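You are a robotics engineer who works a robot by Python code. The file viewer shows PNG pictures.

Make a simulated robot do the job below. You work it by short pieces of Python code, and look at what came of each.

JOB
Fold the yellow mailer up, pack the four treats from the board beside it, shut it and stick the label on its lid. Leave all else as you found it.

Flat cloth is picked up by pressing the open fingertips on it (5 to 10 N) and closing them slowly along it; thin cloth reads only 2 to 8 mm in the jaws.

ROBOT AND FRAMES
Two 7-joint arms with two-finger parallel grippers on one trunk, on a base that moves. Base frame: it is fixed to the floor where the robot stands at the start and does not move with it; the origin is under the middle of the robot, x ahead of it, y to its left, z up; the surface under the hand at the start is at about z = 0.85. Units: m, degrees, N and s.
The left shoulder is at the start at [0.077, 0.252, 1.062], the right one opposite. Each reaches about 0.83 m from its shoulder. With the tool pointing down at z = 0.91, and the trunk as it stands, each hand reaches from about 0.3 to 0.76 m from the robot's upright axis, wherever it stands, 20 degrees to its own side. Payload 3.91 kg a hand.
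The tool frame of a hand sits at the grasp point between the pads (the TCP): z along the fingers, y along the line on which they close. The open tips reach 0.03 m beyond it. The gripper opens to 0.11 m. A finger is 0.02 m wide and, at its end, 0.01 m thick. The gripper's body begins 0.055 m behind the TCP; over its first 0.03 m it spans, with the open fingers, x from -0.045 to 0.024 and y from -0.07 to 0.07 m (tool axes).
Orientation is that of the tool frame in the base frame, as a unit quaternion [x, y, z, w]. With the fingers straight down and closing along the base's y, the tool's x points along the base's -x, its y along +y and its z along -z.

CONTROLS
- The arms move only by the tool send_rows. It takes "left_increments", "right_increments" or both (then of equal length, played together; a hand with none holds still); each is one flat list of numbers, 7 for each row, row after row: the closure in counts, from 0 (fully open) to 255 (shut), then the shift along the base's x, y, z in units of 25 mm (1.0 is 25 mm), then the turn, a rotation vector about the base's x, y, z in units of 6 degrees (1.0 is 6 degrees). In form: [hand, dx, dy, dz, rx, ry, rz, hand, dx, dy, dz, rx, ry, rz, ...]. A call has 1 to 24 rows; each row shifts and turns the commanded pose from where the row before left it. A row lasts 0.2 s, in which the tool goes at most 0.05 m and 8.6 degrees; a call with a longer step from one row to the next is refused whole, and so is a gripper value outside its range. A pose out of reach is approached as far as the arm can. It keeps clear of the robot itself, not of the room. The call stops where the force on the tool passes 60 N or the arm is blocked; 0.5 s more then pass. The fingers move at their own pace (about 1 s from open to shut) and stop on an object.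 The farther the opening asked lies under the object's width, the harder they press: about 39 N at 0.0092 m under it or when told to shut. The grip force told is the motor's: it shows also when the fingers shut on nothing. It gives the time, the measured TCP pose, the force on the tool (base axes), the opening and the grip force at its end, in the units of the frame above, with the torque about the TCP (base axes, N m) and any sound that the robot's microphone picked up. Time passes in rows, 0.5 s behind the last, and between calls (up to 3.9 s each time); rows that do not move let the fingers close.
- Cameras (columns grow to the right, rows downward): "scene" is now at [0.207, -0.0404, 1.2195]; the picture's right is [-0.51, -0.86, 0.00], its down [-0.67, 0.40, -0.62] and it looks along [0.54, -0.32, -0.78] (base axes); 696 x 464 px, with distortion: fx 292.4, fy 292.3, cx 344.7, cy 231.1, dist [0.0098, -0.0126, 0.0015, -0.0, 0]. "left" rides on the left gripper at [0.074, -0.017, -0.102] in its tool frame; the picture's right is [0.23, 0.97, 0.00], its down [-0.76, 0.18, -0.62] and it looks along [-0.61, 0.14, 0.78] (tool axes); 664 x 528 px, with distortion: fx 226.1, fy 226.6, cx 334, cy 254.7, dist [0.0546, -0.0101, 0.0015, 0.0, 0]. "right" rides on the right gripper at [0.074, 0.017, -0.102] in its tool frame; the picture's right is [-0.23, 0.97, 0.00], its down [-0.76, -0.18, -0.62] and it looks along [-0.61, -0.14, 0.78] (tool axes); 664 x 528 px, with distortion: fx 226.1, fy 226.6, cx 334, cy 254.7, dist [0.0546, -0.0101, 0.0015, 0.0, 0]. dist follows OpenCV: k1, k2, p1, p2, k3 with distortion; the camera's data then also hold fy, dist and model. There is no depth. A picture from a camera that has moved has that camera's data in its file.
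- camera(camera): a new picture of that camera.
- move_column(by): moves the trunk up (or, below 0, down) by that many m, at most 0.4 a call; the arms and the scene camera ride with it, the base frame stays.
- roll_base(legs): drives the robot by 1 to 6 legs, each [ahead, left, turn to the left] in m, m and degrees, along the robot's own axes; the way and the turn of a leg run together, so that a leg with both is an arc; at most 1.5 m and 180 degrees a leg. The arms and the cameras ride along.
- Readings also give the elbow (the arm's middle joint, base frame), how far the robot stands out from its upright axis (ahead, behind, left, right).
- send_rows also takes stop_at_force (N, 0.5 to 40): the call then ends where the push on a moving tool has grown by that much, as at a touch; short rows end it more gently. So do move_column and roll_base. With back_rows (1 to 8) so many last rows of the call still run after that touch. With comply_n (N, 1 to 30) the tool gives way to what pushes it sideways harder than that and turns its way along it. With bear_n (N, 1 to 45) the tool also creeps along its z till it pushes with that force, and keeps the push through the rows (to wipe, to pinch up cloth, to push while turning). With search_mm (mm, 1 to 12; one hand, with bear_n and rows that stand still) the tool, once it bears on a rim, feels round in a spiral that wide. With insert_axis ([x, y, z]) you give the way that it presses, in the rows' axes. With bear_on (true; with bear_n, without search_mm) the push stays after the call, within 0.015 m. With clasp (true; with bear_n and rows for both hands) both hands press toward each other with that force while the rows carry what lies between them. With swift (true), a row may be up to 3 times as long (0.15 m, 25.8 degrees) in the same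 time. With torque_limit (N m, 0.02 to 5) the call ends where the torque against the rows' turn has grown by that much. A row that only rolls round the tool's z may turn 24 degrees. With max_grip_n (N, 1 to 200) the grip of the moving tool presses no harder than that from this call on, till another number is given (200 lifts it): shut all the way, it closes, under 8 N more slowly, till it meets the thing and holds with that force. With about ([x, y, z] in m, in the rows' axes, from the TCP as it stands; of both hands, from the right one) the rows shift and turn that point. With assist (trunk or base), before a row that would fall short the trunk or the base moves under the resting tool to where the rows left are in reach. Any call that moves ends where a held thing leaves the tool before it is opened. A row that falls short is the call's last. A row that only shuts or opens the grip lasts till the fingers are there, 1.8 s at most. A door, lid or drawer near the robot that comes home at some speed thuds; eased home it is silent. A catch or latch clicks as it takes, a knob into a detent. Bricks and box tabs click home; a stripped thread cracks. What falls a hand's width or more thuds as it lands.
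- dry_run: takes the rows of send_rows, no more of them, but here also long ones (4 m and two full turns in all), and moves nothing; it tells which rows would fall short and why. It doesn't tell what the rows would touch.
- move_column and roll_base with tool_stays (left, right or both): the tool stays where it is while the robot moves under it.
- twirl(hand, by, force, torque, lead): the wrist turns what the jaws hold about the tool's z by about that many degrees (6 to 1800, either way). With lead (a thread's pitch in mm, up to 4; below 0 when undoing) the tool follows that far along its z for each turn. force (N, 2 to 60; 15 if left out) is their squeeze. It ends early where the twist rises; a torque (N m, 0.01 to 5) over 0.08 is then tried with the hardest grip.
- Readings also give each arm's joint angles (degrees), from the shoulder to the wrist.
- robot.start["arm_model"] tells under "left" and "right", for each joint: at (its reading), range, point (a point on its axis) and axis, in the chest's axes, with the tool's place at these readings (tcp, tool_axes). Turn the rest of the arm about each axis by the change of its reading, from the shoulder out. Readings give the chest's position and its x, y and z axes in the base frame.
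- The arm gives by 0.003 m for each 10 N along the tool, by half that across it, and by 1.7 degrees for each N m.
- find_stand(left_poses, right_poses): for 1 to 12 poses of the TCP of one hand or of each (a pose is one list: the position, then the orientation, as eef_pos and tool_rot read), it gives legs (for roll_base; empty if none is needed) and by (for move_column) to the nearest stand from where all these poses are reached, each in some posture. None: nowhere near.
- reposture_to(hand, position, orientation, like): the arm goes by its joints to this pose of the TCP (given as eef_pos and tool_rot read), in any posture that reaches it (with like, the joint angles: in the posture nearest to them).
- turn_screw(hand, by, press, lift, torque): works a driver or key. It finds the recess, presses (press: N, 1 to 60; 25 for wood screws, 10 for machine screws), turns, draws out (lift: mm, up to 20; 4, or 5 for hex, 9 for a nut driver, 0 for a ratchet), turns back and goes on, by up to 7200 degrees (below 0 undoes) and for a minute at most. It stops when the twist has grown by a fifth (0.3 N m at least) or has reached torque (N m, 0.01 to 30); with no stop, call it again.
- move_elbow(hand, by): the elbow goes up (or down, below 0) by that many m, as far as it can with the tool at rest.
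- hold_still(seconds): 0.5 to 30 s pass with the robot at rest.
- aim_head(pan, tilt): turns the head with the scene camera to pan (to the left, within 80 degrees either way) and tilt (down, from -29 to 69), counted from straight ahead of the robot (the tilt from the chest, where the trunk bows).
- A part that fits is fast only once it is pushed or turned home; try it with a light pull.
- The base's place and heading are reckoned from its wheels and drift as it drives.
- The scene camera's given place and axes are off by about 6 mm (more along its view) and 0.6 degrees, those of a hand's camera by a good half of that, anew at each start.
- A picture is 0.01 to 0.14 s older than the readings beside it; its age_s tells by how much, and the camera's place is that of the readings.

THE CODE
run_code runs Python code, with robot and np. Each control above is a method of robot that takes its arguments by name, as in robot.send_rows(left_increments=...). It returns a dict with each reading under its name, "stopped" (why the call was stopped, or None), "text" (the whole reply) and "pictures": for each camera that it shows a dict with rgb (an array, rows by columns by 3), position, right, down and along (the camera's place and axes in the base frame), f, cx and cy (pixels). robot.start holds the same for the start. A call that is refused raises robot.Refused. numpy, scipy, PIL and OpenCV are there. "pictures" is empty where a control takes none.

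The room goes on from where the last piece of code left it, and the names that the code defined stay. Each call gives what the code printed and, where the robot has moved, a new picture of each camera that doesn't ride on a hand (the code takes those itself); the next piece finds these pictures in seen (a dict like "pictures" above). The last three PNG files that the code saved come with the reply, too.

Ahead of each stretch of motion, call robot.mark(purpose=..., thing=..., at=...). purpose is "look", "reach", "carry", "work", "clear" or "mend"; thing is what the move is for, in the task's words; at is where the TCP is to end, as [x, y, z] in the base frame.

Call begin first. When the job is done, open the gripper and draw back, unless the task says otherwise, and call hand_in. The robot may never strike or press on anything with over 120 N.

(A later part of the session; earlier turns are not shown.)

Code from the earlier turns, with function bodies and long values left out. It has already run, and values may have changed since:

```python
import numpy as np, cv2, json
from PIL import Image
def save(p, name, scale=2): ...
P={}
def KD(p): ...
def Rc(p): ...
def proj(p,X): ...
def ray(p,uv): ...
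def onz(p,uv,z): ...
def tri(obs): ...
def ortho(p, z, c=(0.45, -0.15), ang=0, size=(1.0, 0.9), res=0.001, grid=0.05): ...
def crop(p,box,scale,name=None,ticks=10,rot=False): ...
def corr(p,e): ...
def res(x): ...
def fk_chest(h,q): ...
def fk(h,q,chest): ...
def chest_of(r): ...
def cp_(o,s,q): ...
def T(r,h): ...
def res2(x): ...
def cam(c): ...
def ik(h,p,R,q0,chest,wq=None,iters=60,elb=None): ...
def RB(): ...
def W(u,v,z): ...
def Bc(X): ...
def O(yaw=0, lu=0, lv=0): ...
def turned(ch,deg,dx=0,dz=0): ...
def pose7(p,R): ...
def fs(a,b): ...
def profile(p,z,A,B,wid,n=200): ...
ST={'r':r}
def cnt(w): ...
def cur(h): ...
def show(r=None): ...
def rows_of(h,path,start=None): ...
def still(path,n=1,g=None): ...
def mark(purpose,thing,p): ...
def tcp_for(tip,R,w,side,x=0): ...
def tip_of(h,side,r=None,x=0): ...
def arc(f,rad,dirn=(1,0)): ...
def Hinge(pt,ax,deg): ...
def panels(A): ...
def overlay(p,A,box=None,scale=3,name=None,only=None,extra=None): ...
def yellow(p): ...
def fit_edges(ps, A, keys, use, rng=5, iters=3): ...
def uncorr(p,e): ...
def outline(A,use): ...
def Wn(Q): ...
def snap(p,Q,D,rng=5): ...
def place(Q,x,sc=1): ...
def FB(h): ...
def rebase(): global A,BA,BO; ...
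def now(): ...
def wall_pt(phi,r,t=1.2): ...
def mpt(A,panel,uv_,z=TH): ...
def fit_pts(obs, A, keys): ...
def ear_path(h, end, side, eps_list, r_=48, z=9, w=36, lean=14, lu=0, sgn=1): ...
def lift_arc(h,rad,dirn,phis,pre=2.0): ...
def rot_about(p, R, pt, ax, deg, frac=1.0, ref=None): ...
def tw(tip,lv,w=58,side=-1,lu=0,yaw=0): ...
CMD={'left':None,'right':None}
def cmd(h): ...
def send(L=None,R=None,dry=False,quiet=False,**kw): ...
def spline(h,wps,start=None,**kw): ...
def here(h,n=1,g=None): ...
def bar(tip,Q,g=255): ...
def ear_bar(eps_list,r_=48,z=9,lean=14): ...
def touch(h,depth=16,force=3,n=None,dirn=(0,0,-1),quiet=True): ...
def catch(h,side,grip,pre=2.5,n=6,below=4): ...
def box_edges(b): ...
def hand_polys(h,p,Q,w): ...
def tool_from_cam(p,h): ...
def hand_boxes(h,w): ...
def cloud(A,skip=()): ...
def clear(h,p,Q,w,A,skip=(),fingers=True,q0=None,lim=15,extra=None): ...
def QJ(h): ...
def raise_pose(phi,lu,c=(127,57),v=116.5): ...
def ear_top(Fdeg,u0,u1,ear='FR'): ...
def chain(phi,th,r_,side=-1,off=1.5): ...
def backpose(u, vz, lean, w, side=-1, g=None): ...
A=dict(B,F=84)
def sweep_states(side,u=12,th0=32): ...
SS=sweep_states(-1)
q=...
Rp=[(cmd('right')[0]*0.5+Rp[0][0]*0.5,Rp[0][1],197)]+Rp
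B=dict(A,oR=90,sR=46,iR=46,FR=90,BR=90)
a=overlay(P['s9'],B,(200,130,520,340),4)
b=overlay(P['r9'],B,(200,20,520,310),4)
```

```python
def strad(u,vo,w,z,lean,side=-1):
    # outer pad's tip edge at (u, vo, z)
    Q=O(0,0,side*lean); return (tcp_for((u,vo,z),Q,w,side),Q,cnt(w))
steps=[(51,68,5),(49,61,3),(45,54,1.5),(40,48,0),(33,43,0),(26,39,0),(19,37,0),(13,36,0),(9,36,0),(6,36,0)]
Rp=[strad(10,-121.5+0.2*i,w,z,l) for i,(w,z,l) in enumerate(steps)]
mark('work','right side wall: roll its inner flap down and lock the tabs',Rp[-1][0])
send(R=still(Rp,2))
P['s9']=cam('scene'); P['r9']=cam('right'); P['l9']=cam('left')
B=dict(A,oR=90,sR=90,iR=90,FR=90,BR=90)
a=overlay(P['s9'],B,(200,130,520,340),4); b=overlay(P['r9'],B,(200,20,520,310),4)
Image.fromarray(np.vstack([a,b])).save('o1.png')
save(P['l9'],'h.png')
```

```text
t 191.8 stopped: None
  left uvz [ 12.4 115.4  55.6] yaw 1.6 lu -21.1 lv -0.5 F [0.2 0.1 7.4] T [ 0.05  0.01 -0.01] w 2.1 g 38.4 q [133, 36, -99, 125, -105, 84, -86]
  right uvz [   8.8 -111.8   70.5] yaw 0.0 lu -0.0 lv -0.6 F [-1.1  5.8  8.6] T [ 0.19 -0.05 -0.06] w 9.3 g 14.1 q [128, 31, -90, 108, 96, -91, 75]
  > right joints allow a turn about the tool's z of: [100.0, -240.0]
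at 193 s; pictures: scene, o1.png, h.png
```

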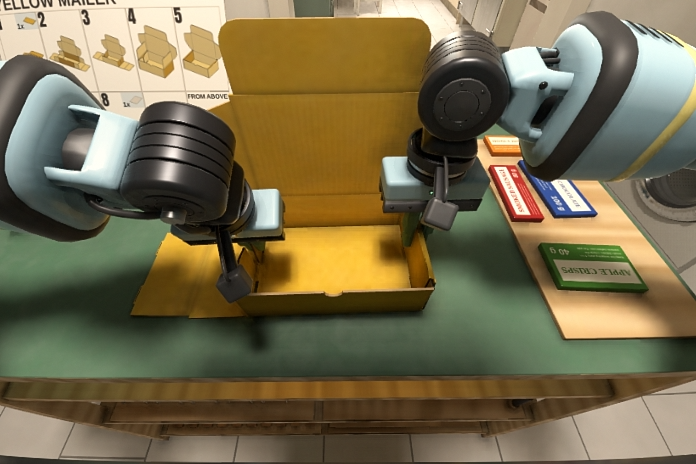

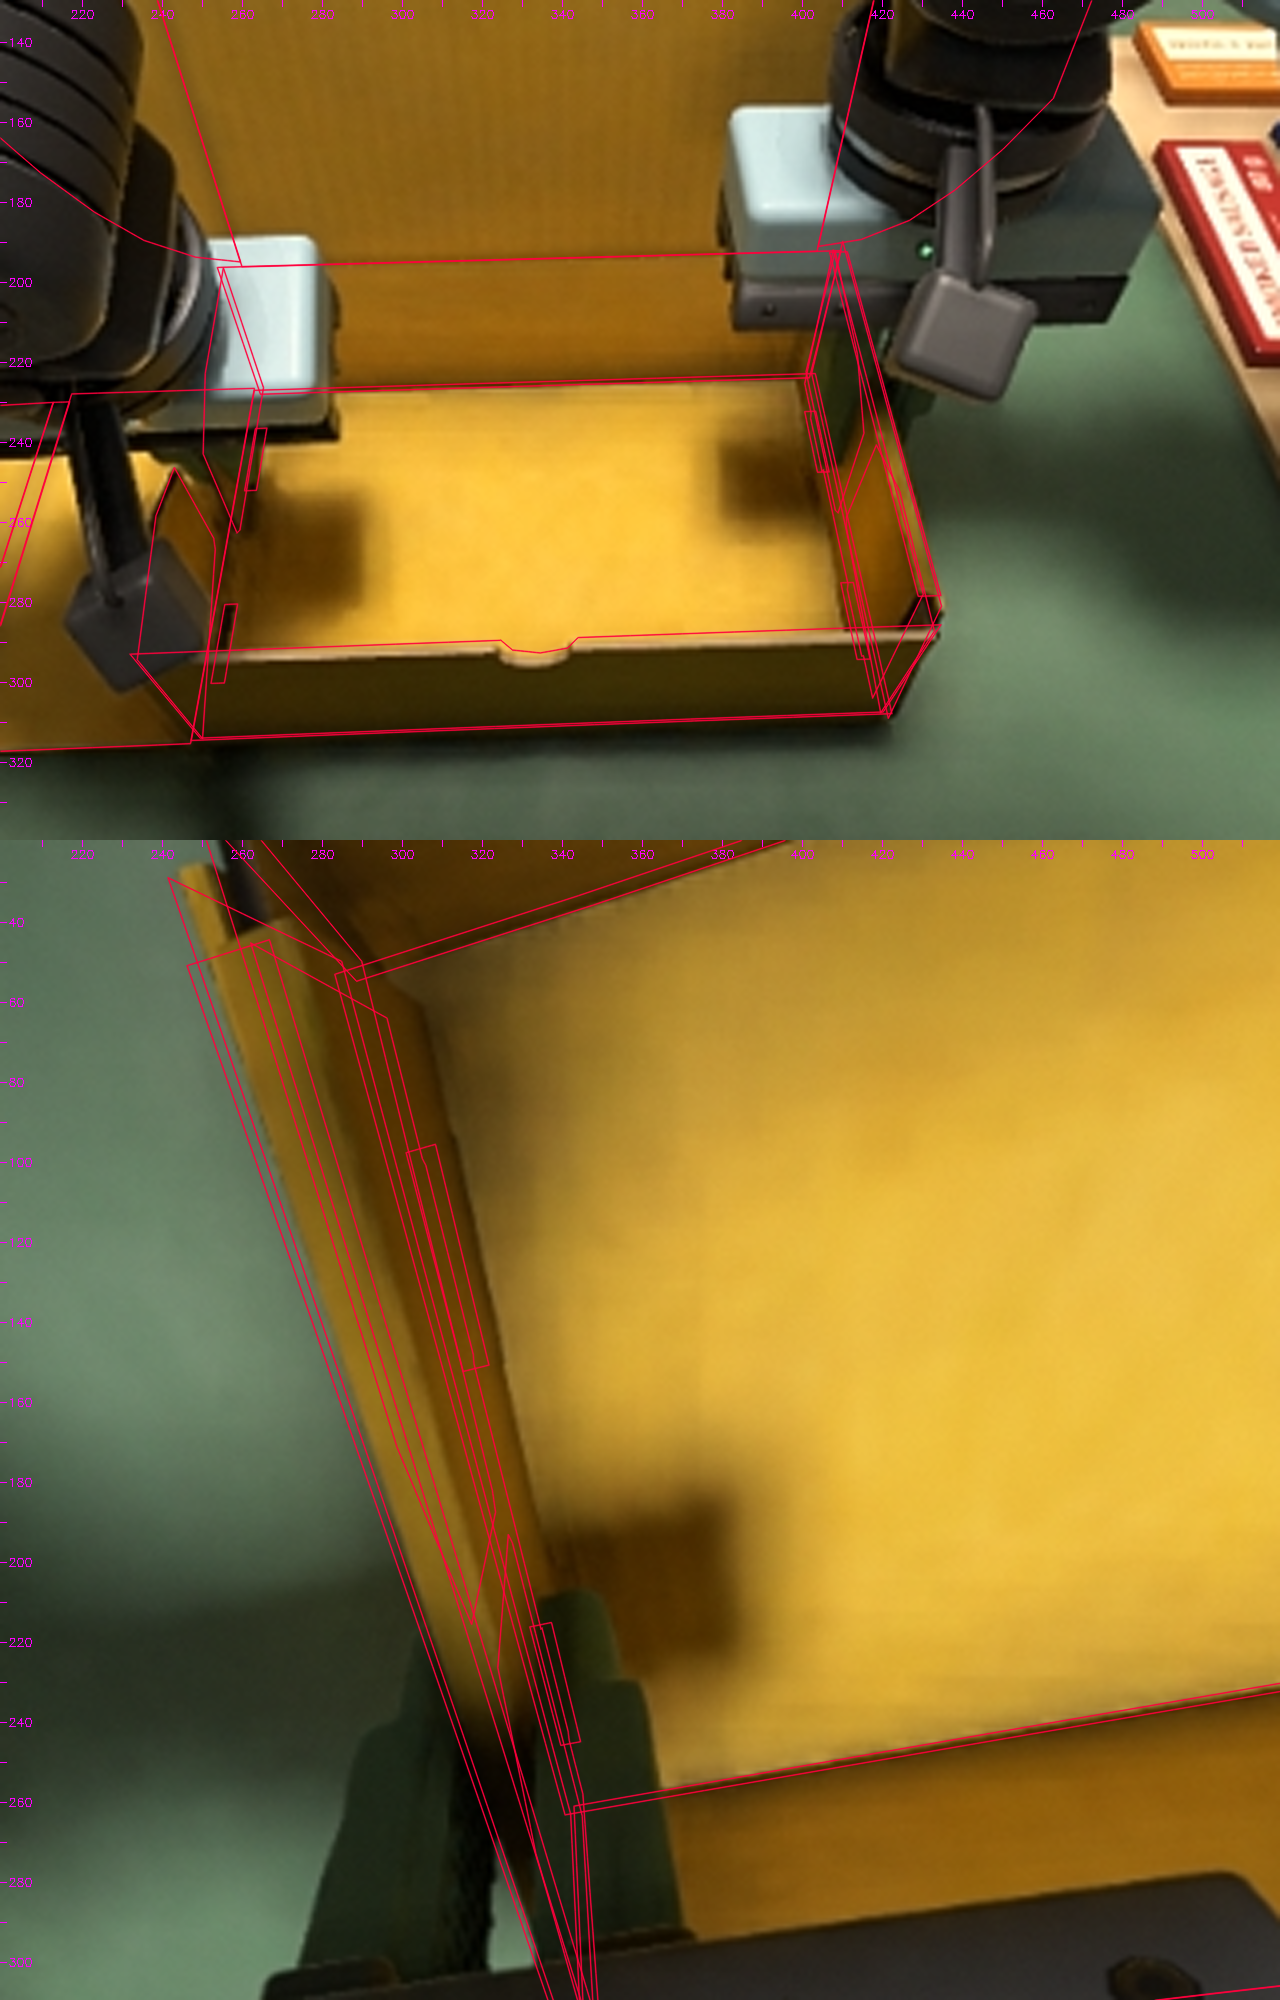

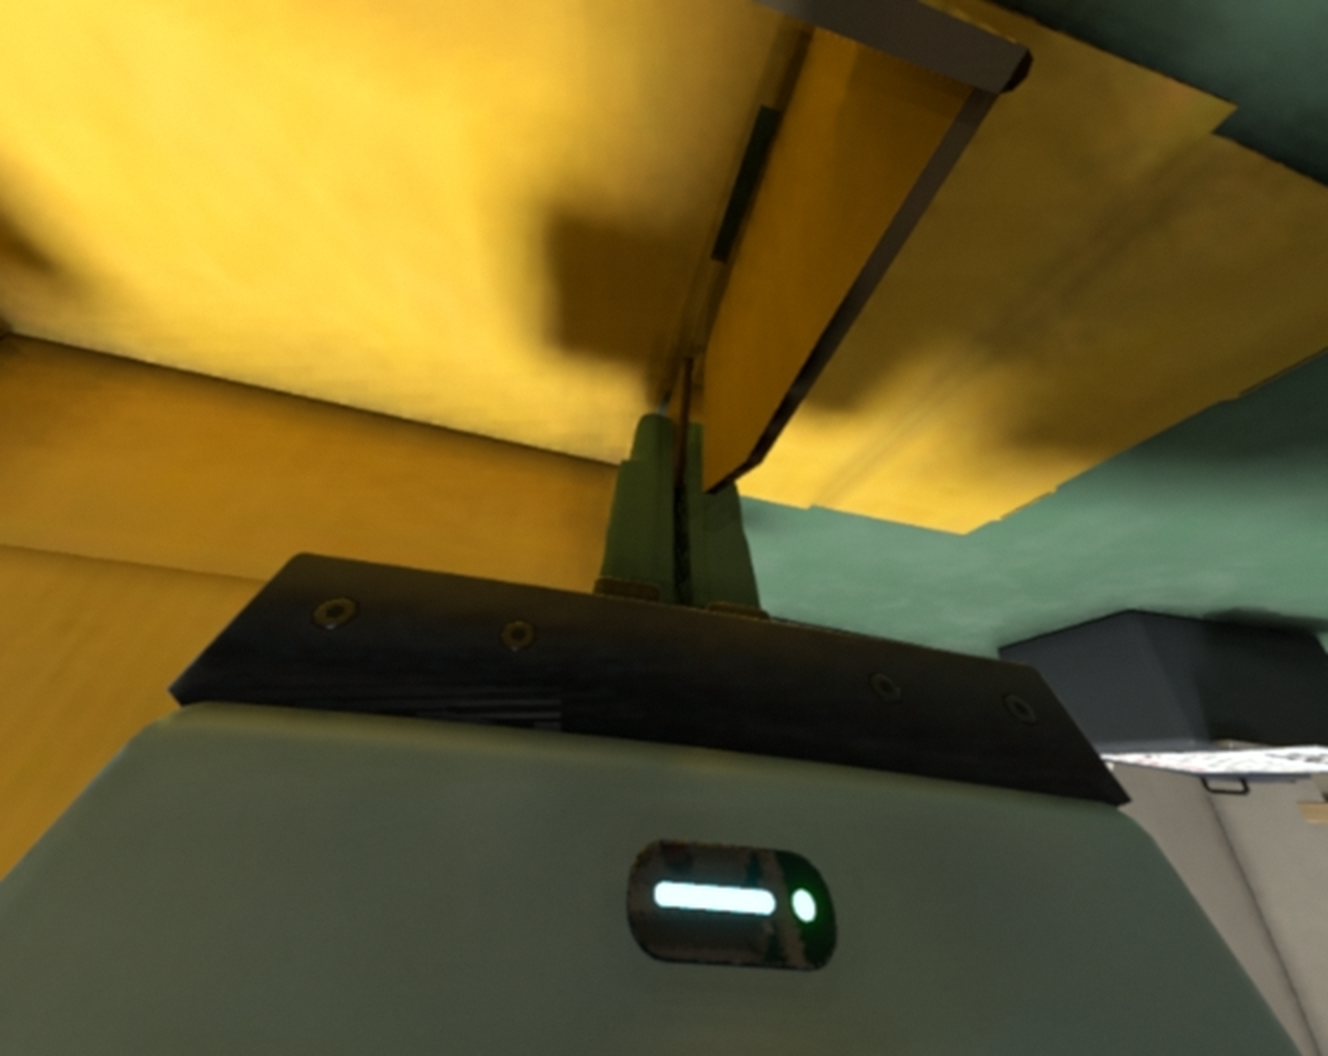

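```python
p,Q=cur('right'); pc=p+np.array([0,0,-0.0015])+RB()@np.array([0,-0.001,0])
Rp=[]
for f in [1.5,3.5,5.5,7.5]:
    q,Q2=rot_about(pc,O(0),(0,Bc(p)[1],77),(-1,0,0),f); Rp.append((q,Q2,cnt(7)))
mark('work','right side wall: press the inner wall out so the tabs lock',Rp[-1][0])
send(R=Rp)
P['s9']=cam('scene'); P['r9']=cam('right')
a=crop(P['s9'],(330,170,490,320),6); b=crop(P['r9'],(230,20,390,240),6)
Image.fromarray(np.vstack([a,b])).save('o1.png')
```

```text
t 193.7 stopped: None
  left uvz [ 12.4 115.3  55.7] yaw 1.6 lu -21.0 lv -0.3 F [-0.2  0.6  8.2] T [-0.05 -0.03 -0.02] w 2.1 g 39.0 q [133, 36, -99, 126, -105, 84, -86]
  right uvz [   7.8 -110.8   71.2] yaw -0.1 lu 0.3 lv 6.0 F [-0.7  3.4  1.7] T [ 0.85  0.   -0.13] w 11.4 g 19.0 q [130, 27, -91, 106, 96, -96, 77]
  > right joints allow a turn about the tool's z of: [90.0, -250.0]
at 194 s; pictures: scene
```

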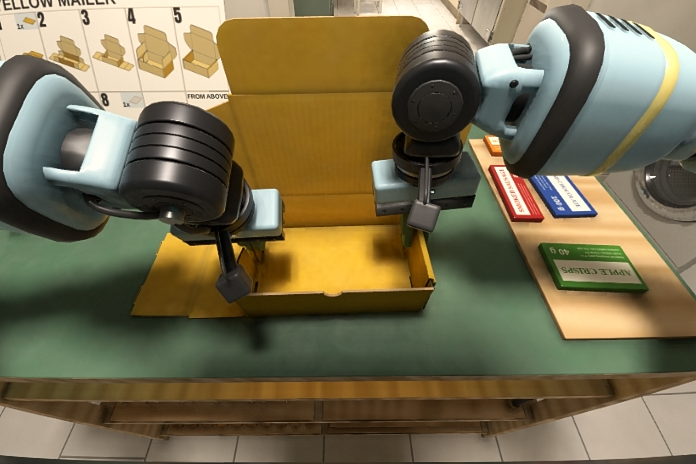

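```python
P['s9']=cam('scene'); P['r9']=cam('right')
print(ST['r']['text'][-400:])
B=dict(A,oR=90,sR=90,iR=90,FR=90,BR=90)
a=crop(P['s9'],(370,200,460,320),10); b=overlay(P['s9'],B,(370,200,460,320),10,only=['base','slot2','slot3','iR'])
Image.fromarray(np.hstack([a,b])).save('z1.png')
def bright(p,g=0.55):
    q=dict(p); q['rgb']=(255*(p['rgb']/255.)**g).astype(np.uint8); return q
a=crop(bright(P['r9']),(230,0,390,240),5); b=overlay(bright(P['r9']),B,(230,0,390,240),5,only=['base','slot2','slot3','iR'])
Image.fromarray(np.hstack([a,b])).save('z2.png')
```

```text
right_elbow: [0.2585, -0.4939, 1.1043]
right joints allow a turn about the tool's z of: [90.0, -250.0]
trunk travel left (down, up): [-0.326, 0.188]
robot x, y, heading: [0.0309, -0.0032, -20.7]
stands out: [0.516, 0.311, 0.492, 0.436]
chest position: [0.0885, -0.026, 1.0763]
chest axes: [[0.7936, -0.2994, -0.5296], [0.3529, 0.9357, -0.0002], [0.4956, -0.1868, 0.8482]]
head pan, tilt: [0.0, 49.9]
at 194 s; pictures: z1.png, z2.png
```

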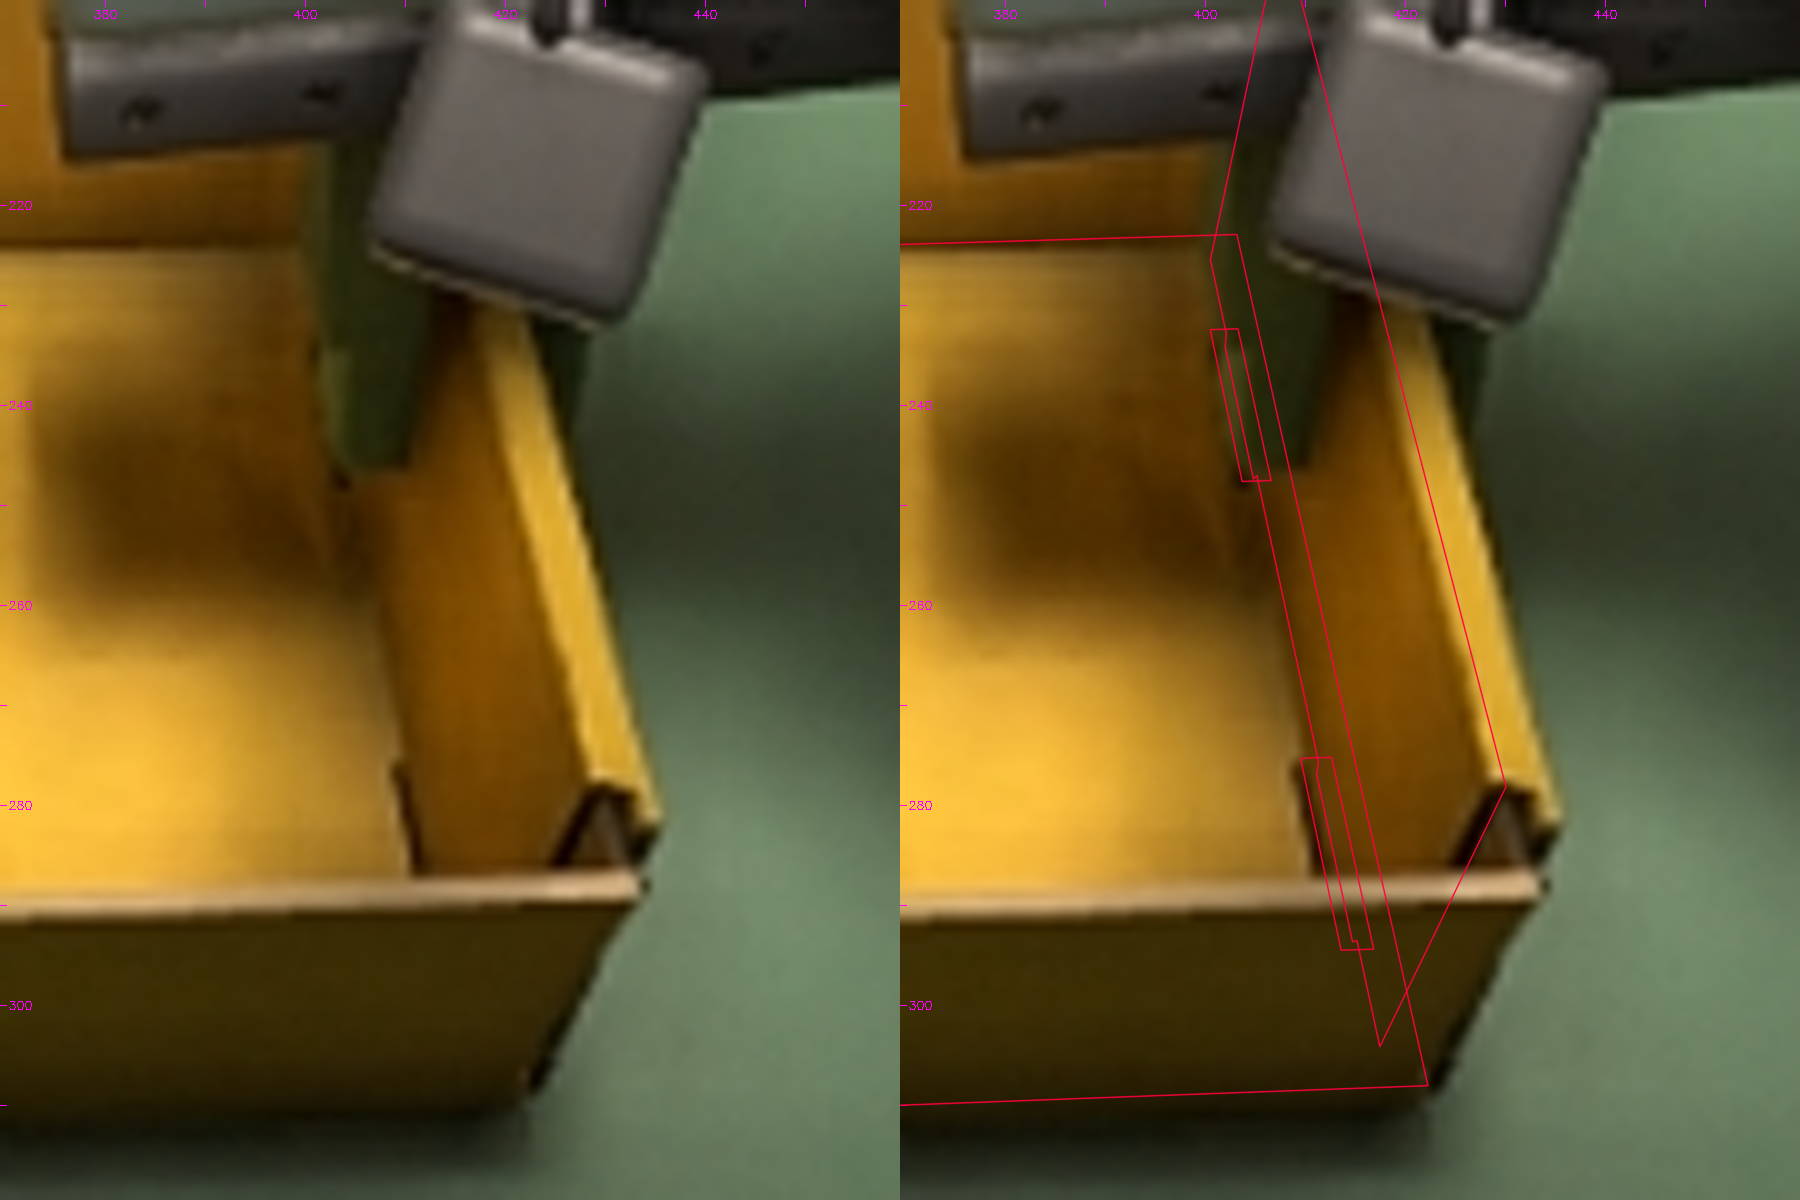

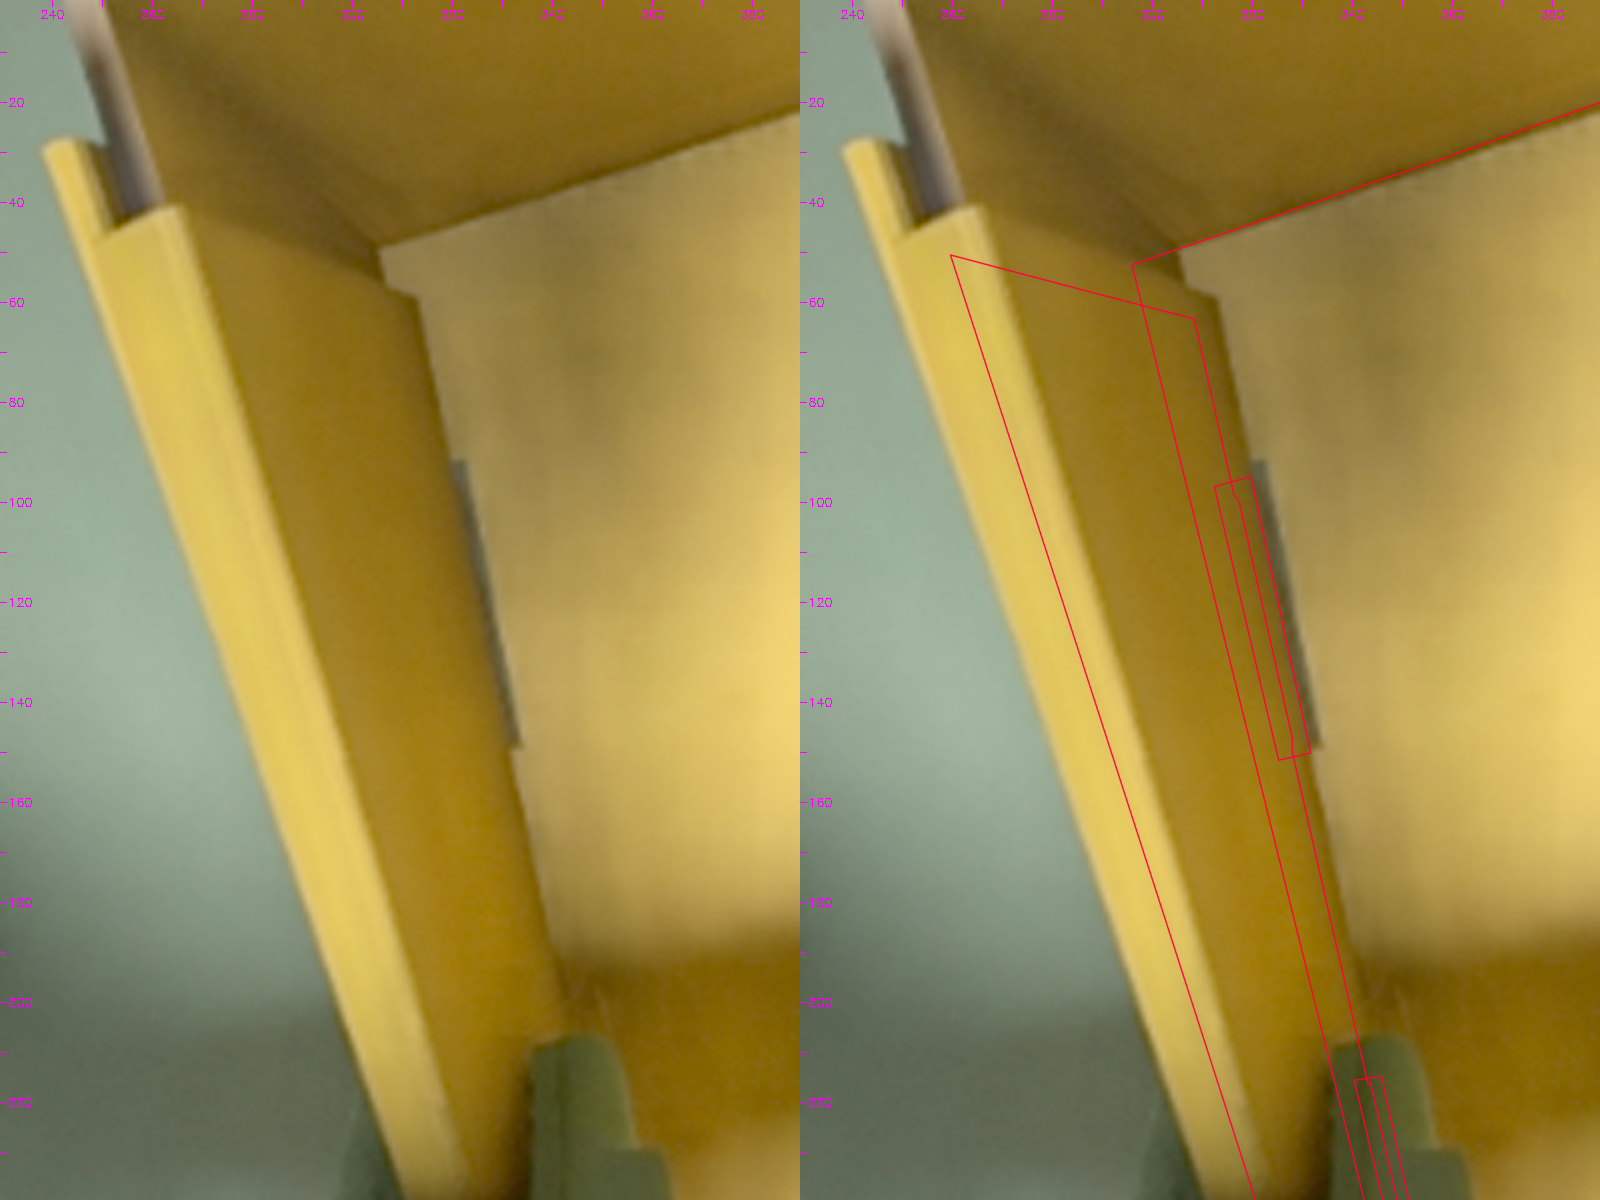

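```python
print(A)
print(cur('right'),cur('left'))
```

```text
{'F': 84, 'B': 91.5, 'FL': 86, 'FR': 85, 'BL': 90, 'BR': 86, 'oL': 0, 'sL': 0, 'iL': 0, 'oR': 0, 'sR': 16, 'iR': 16, 'lid': 0, 'wL': 0, 'wR': 0, 'tuck': 0, 'du': 0, 'dv': 0, 'dyaw': 0}
(array([ 0.4377, -0.2658,  0.9212]), array([[-0.94795966,  0.31610479, -0.03808205],
       [ 0.31834691,  0.94300382, -0.09694866],
       [ 0.00526558, -0.10402672, -0.99456056]])) (array([ 0.5137, -0.0528,  0.9057]), array([[-0.89380298,  0.29045894,  0.34168677],
       [ 0.26959367,  0.95687645, -0.10819761],
       [-0.35837898, -0.00459076, -0.9335649 ]]))
at 194 s; pictures: none, as the robot has not moved
```

```python
pl,pr,ps=cam('left'),cam('right'),cam('scene')
Image.fromarray(cv2.resize(pr['rgb'],None,fx=2,fy=2,interpolation=cv2.INTER_CUBIC)).save('n1_r.png')
Image.fromarray(cv2.resize(pl['rgb'],None,fx=2,fy=2,interpolation=cv2.INTER_CUBIC)).save('n1_l.png')
Image.fromarray(cv2.resize(ps['rgb'],None,fx=2,fy=2,interpolation=cv2.INTER_CUBIC)).save('n1_s.png')
```

```text
at 194 s; pictures: n1_r.png, n1_l.png, n1_s.png
```

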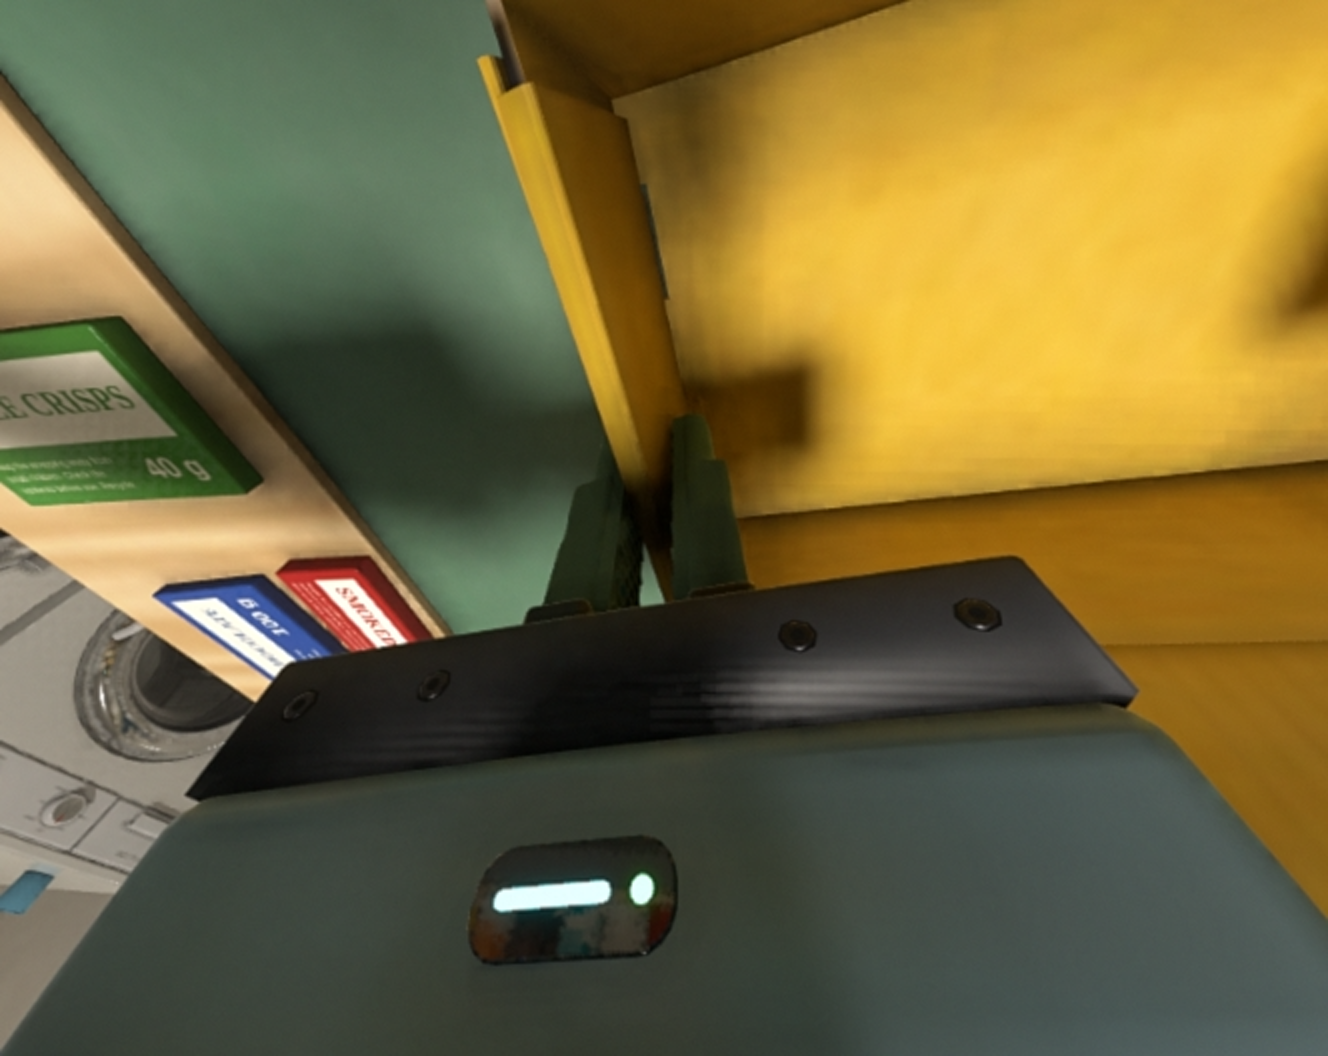

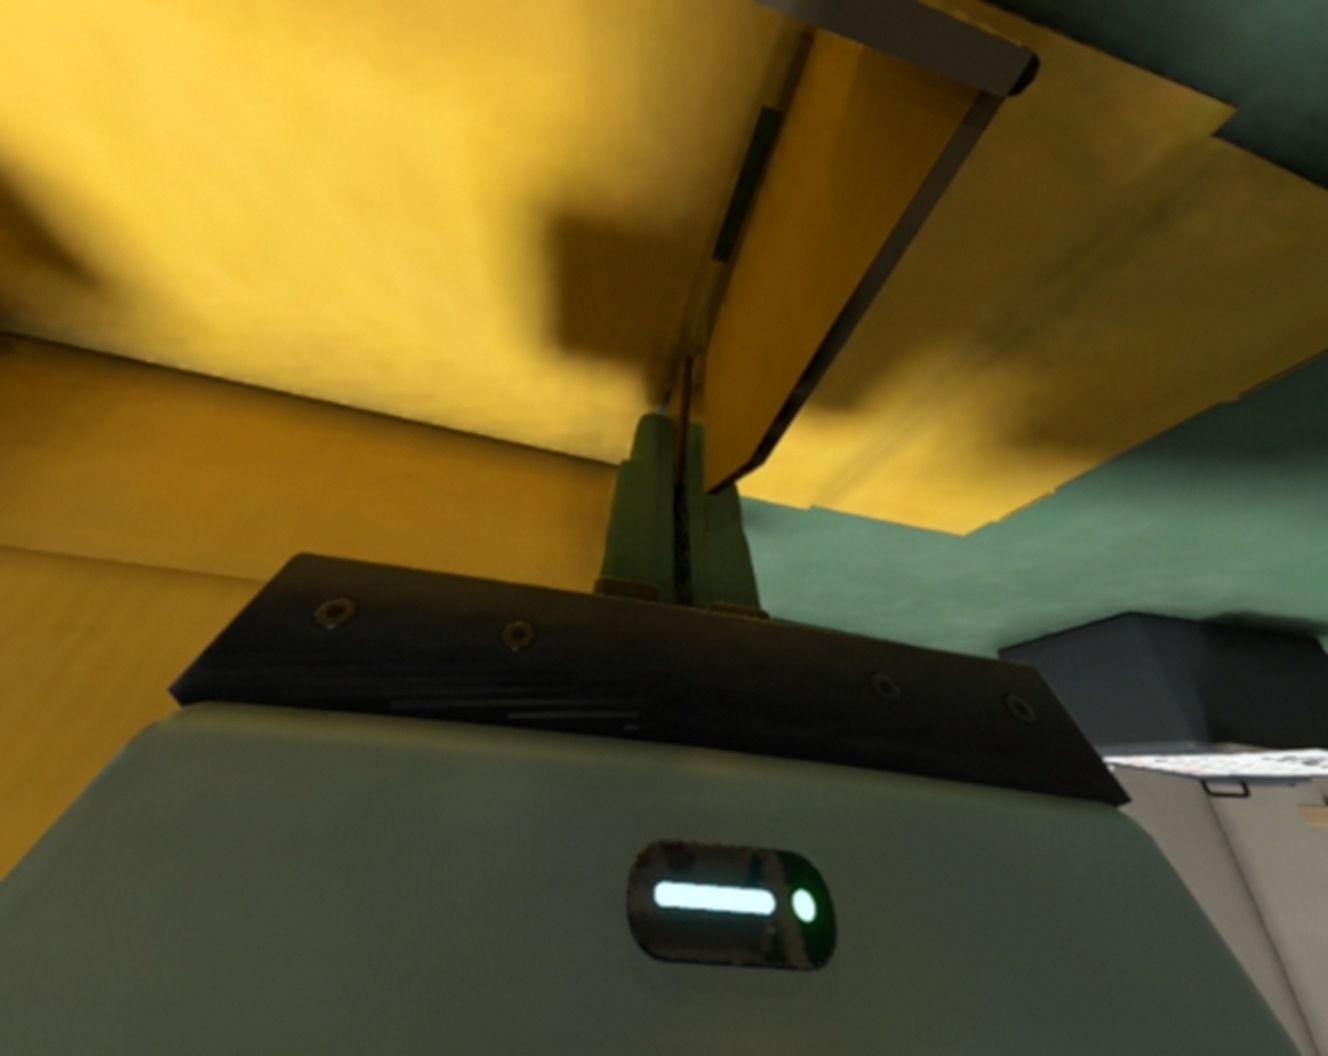

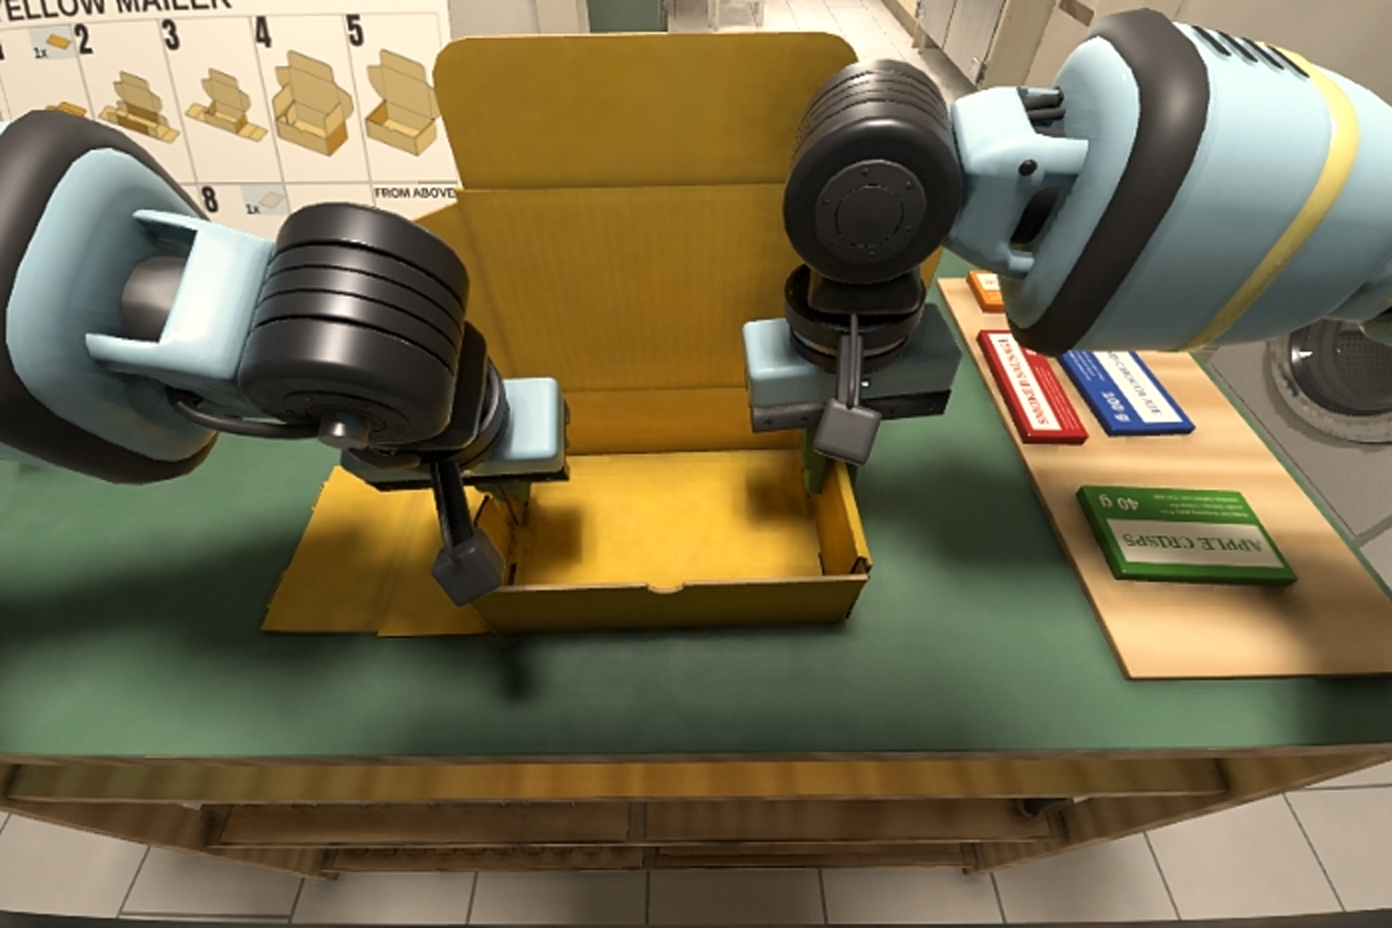

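```python
show()
crop(bright(pr,0.7),(225,0,385,260),5,'n2_r.png')
crop(bright(ps,0.7),(380,200,460,330),9,'n2_s.png')
A2=dict(A); A2.update(oR=90,sR=90,iR=90,FR=90,BR=90)
overlay(bright(pr,0.7),A2,(225,0,385,260),5,'n2_ro.png',only=['oR','sR','iR','slot2','slot3','base','F'])
print(np.round(Bc(cmd('right')[0]),1),np.round(Bc(cmd('left')[0]),1))
```

```text
t 193.7 stopped: None
  left uvz [ 12.4 115.3  55.7] yaw 1.6 lu -21.0 lv -0.3 F [-0.2  0.6  8.2] T [-0.05 -0.03 -0.02] w 2.1 g 39.0 q [133, 36, -99, 126, -105, 84, -86]
  right uvz [   7.8 -110.8   71.2] yaw -0.1 lu 0.3 lv 6.0 F [-0.7  3.4  1.7] T [ 0.85  0.   -0.13] w 11.4 g 19.0 q [130, 27, -91, 106, 96, -96, 77]
  > right joints allow a turn about the tool's z of: [90.0, -250.0]
[   8.8 -113.8   69.2] [  9.5 116.3  53.9]
at 194 s; pictures: n2_r.png, n2_s.png, n2_ro.png
```

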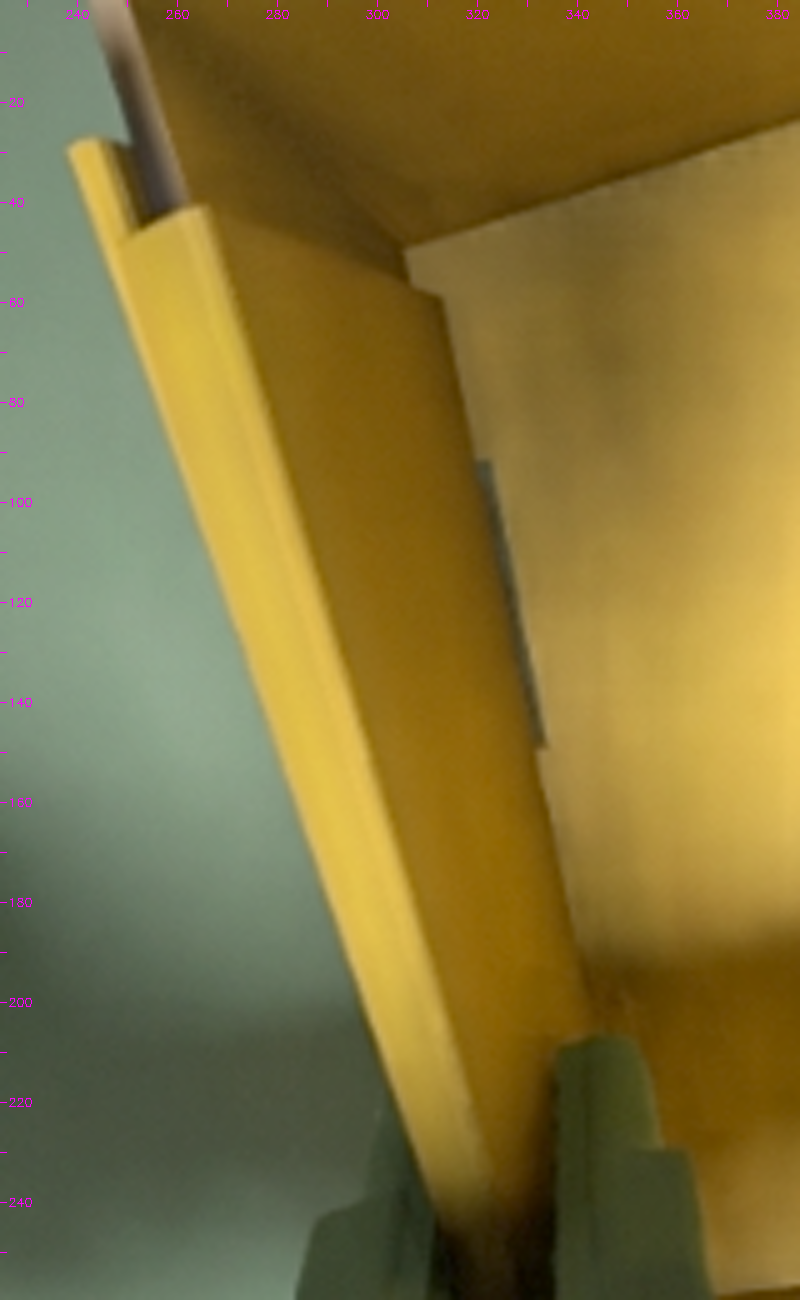

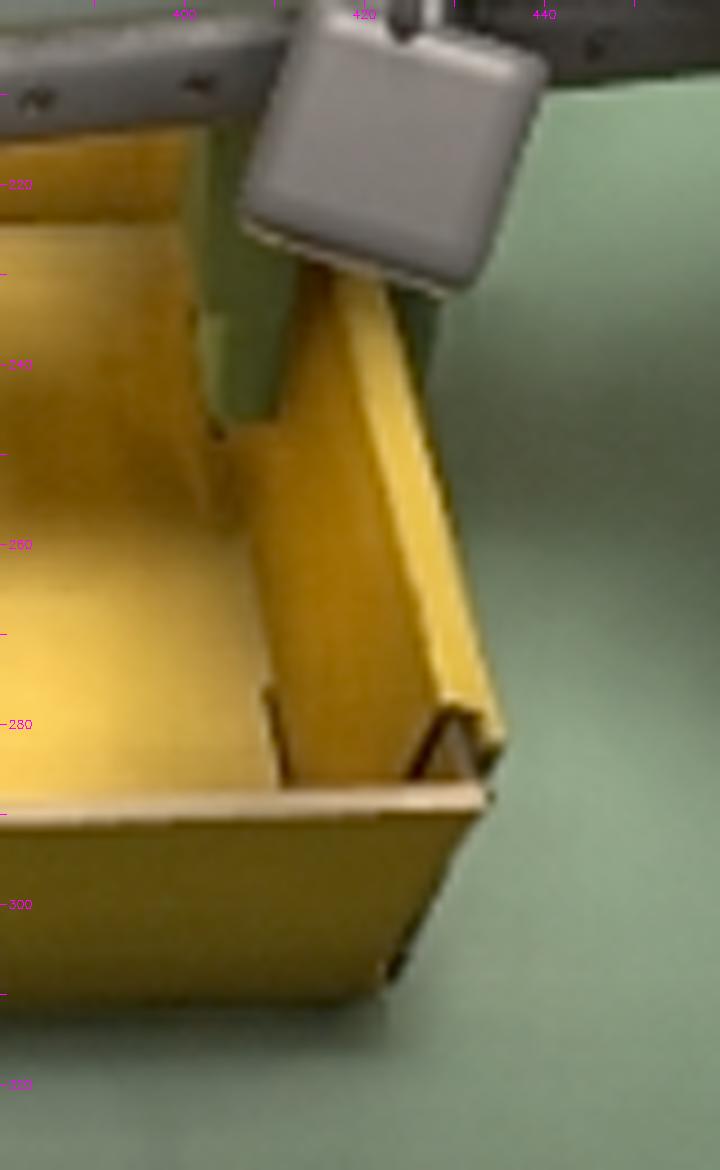

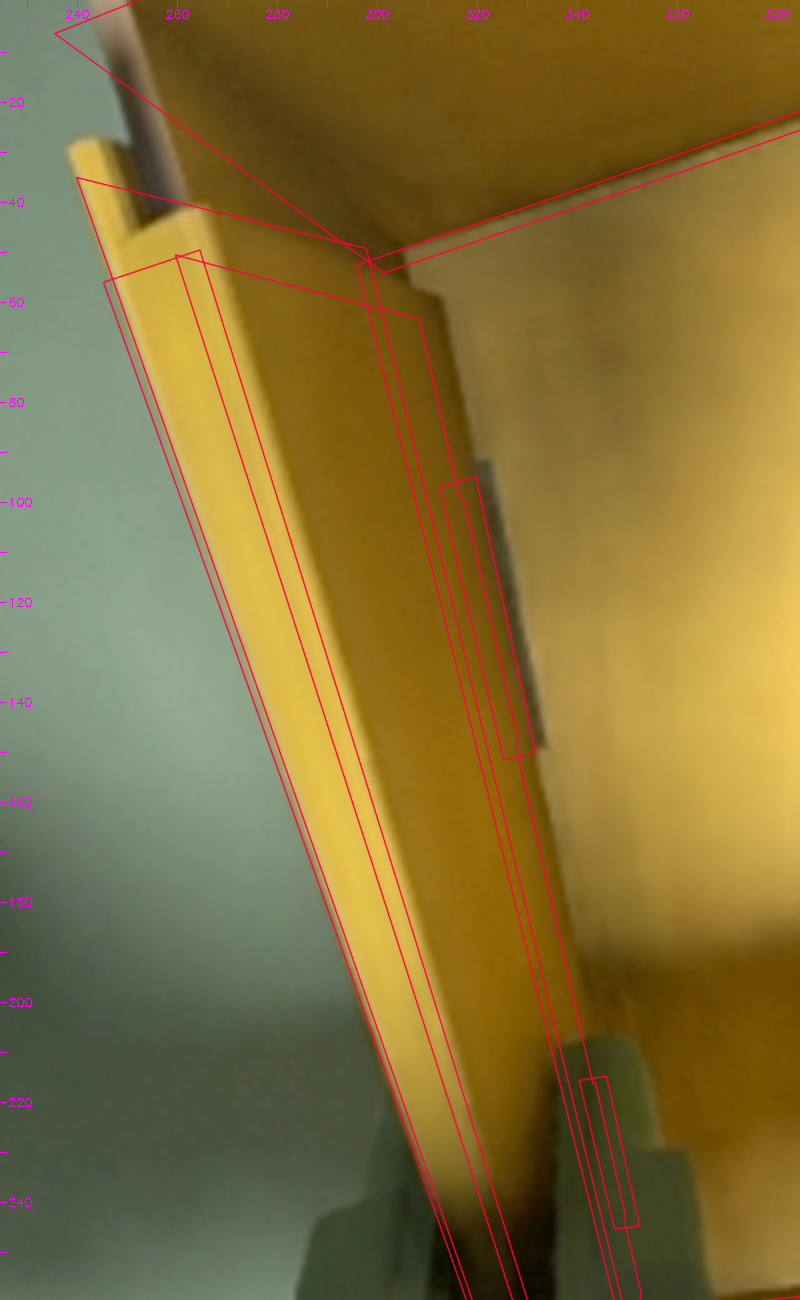

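```python
p,Q=cmd('right')
tgt=p+np.array([0,0,-0.013])
mark('work','right inner wall of the yellow mailer',tgt)
path=spline('right',[(tgt,Q)],n=7,smooth=False)
r=send(R=path,stop_at_force=34)
pr,ps=cam('right'),cam('scene')
crop(bright(pr,0.7),(225,0,385,260),5,'n3_r.png')
crop(bright(ps,0.7),(380,200,460,330),9,'n3_s.png')
```

```text
t 195.4 stopped: None
  left uvz [ 12.4 115.   55.6] yaw 1.6 lu -21.1 lv -0.5 F [3.1 0.1 8. ] T [ 0.04  0.06 -0.02] w 2.1 g 38.7 q [133, 36, -99, 125, -105, 84, -86]
  right uvz [   8.8 -111.6   69.7] yaw 0.0 lu 0.2 lv 6.0 F [-0.8 -2.7 29.2] T [ 0.65  0.27 -0.02] w 11.4 g 20.5 q [129, 27, -91, 106, 96, -96, 77]
  > right joints allow a turn about the tool's z of: [90.0, -250.0]
at 195 s; pictures: scene, n3_r.png, n3_s.png
```

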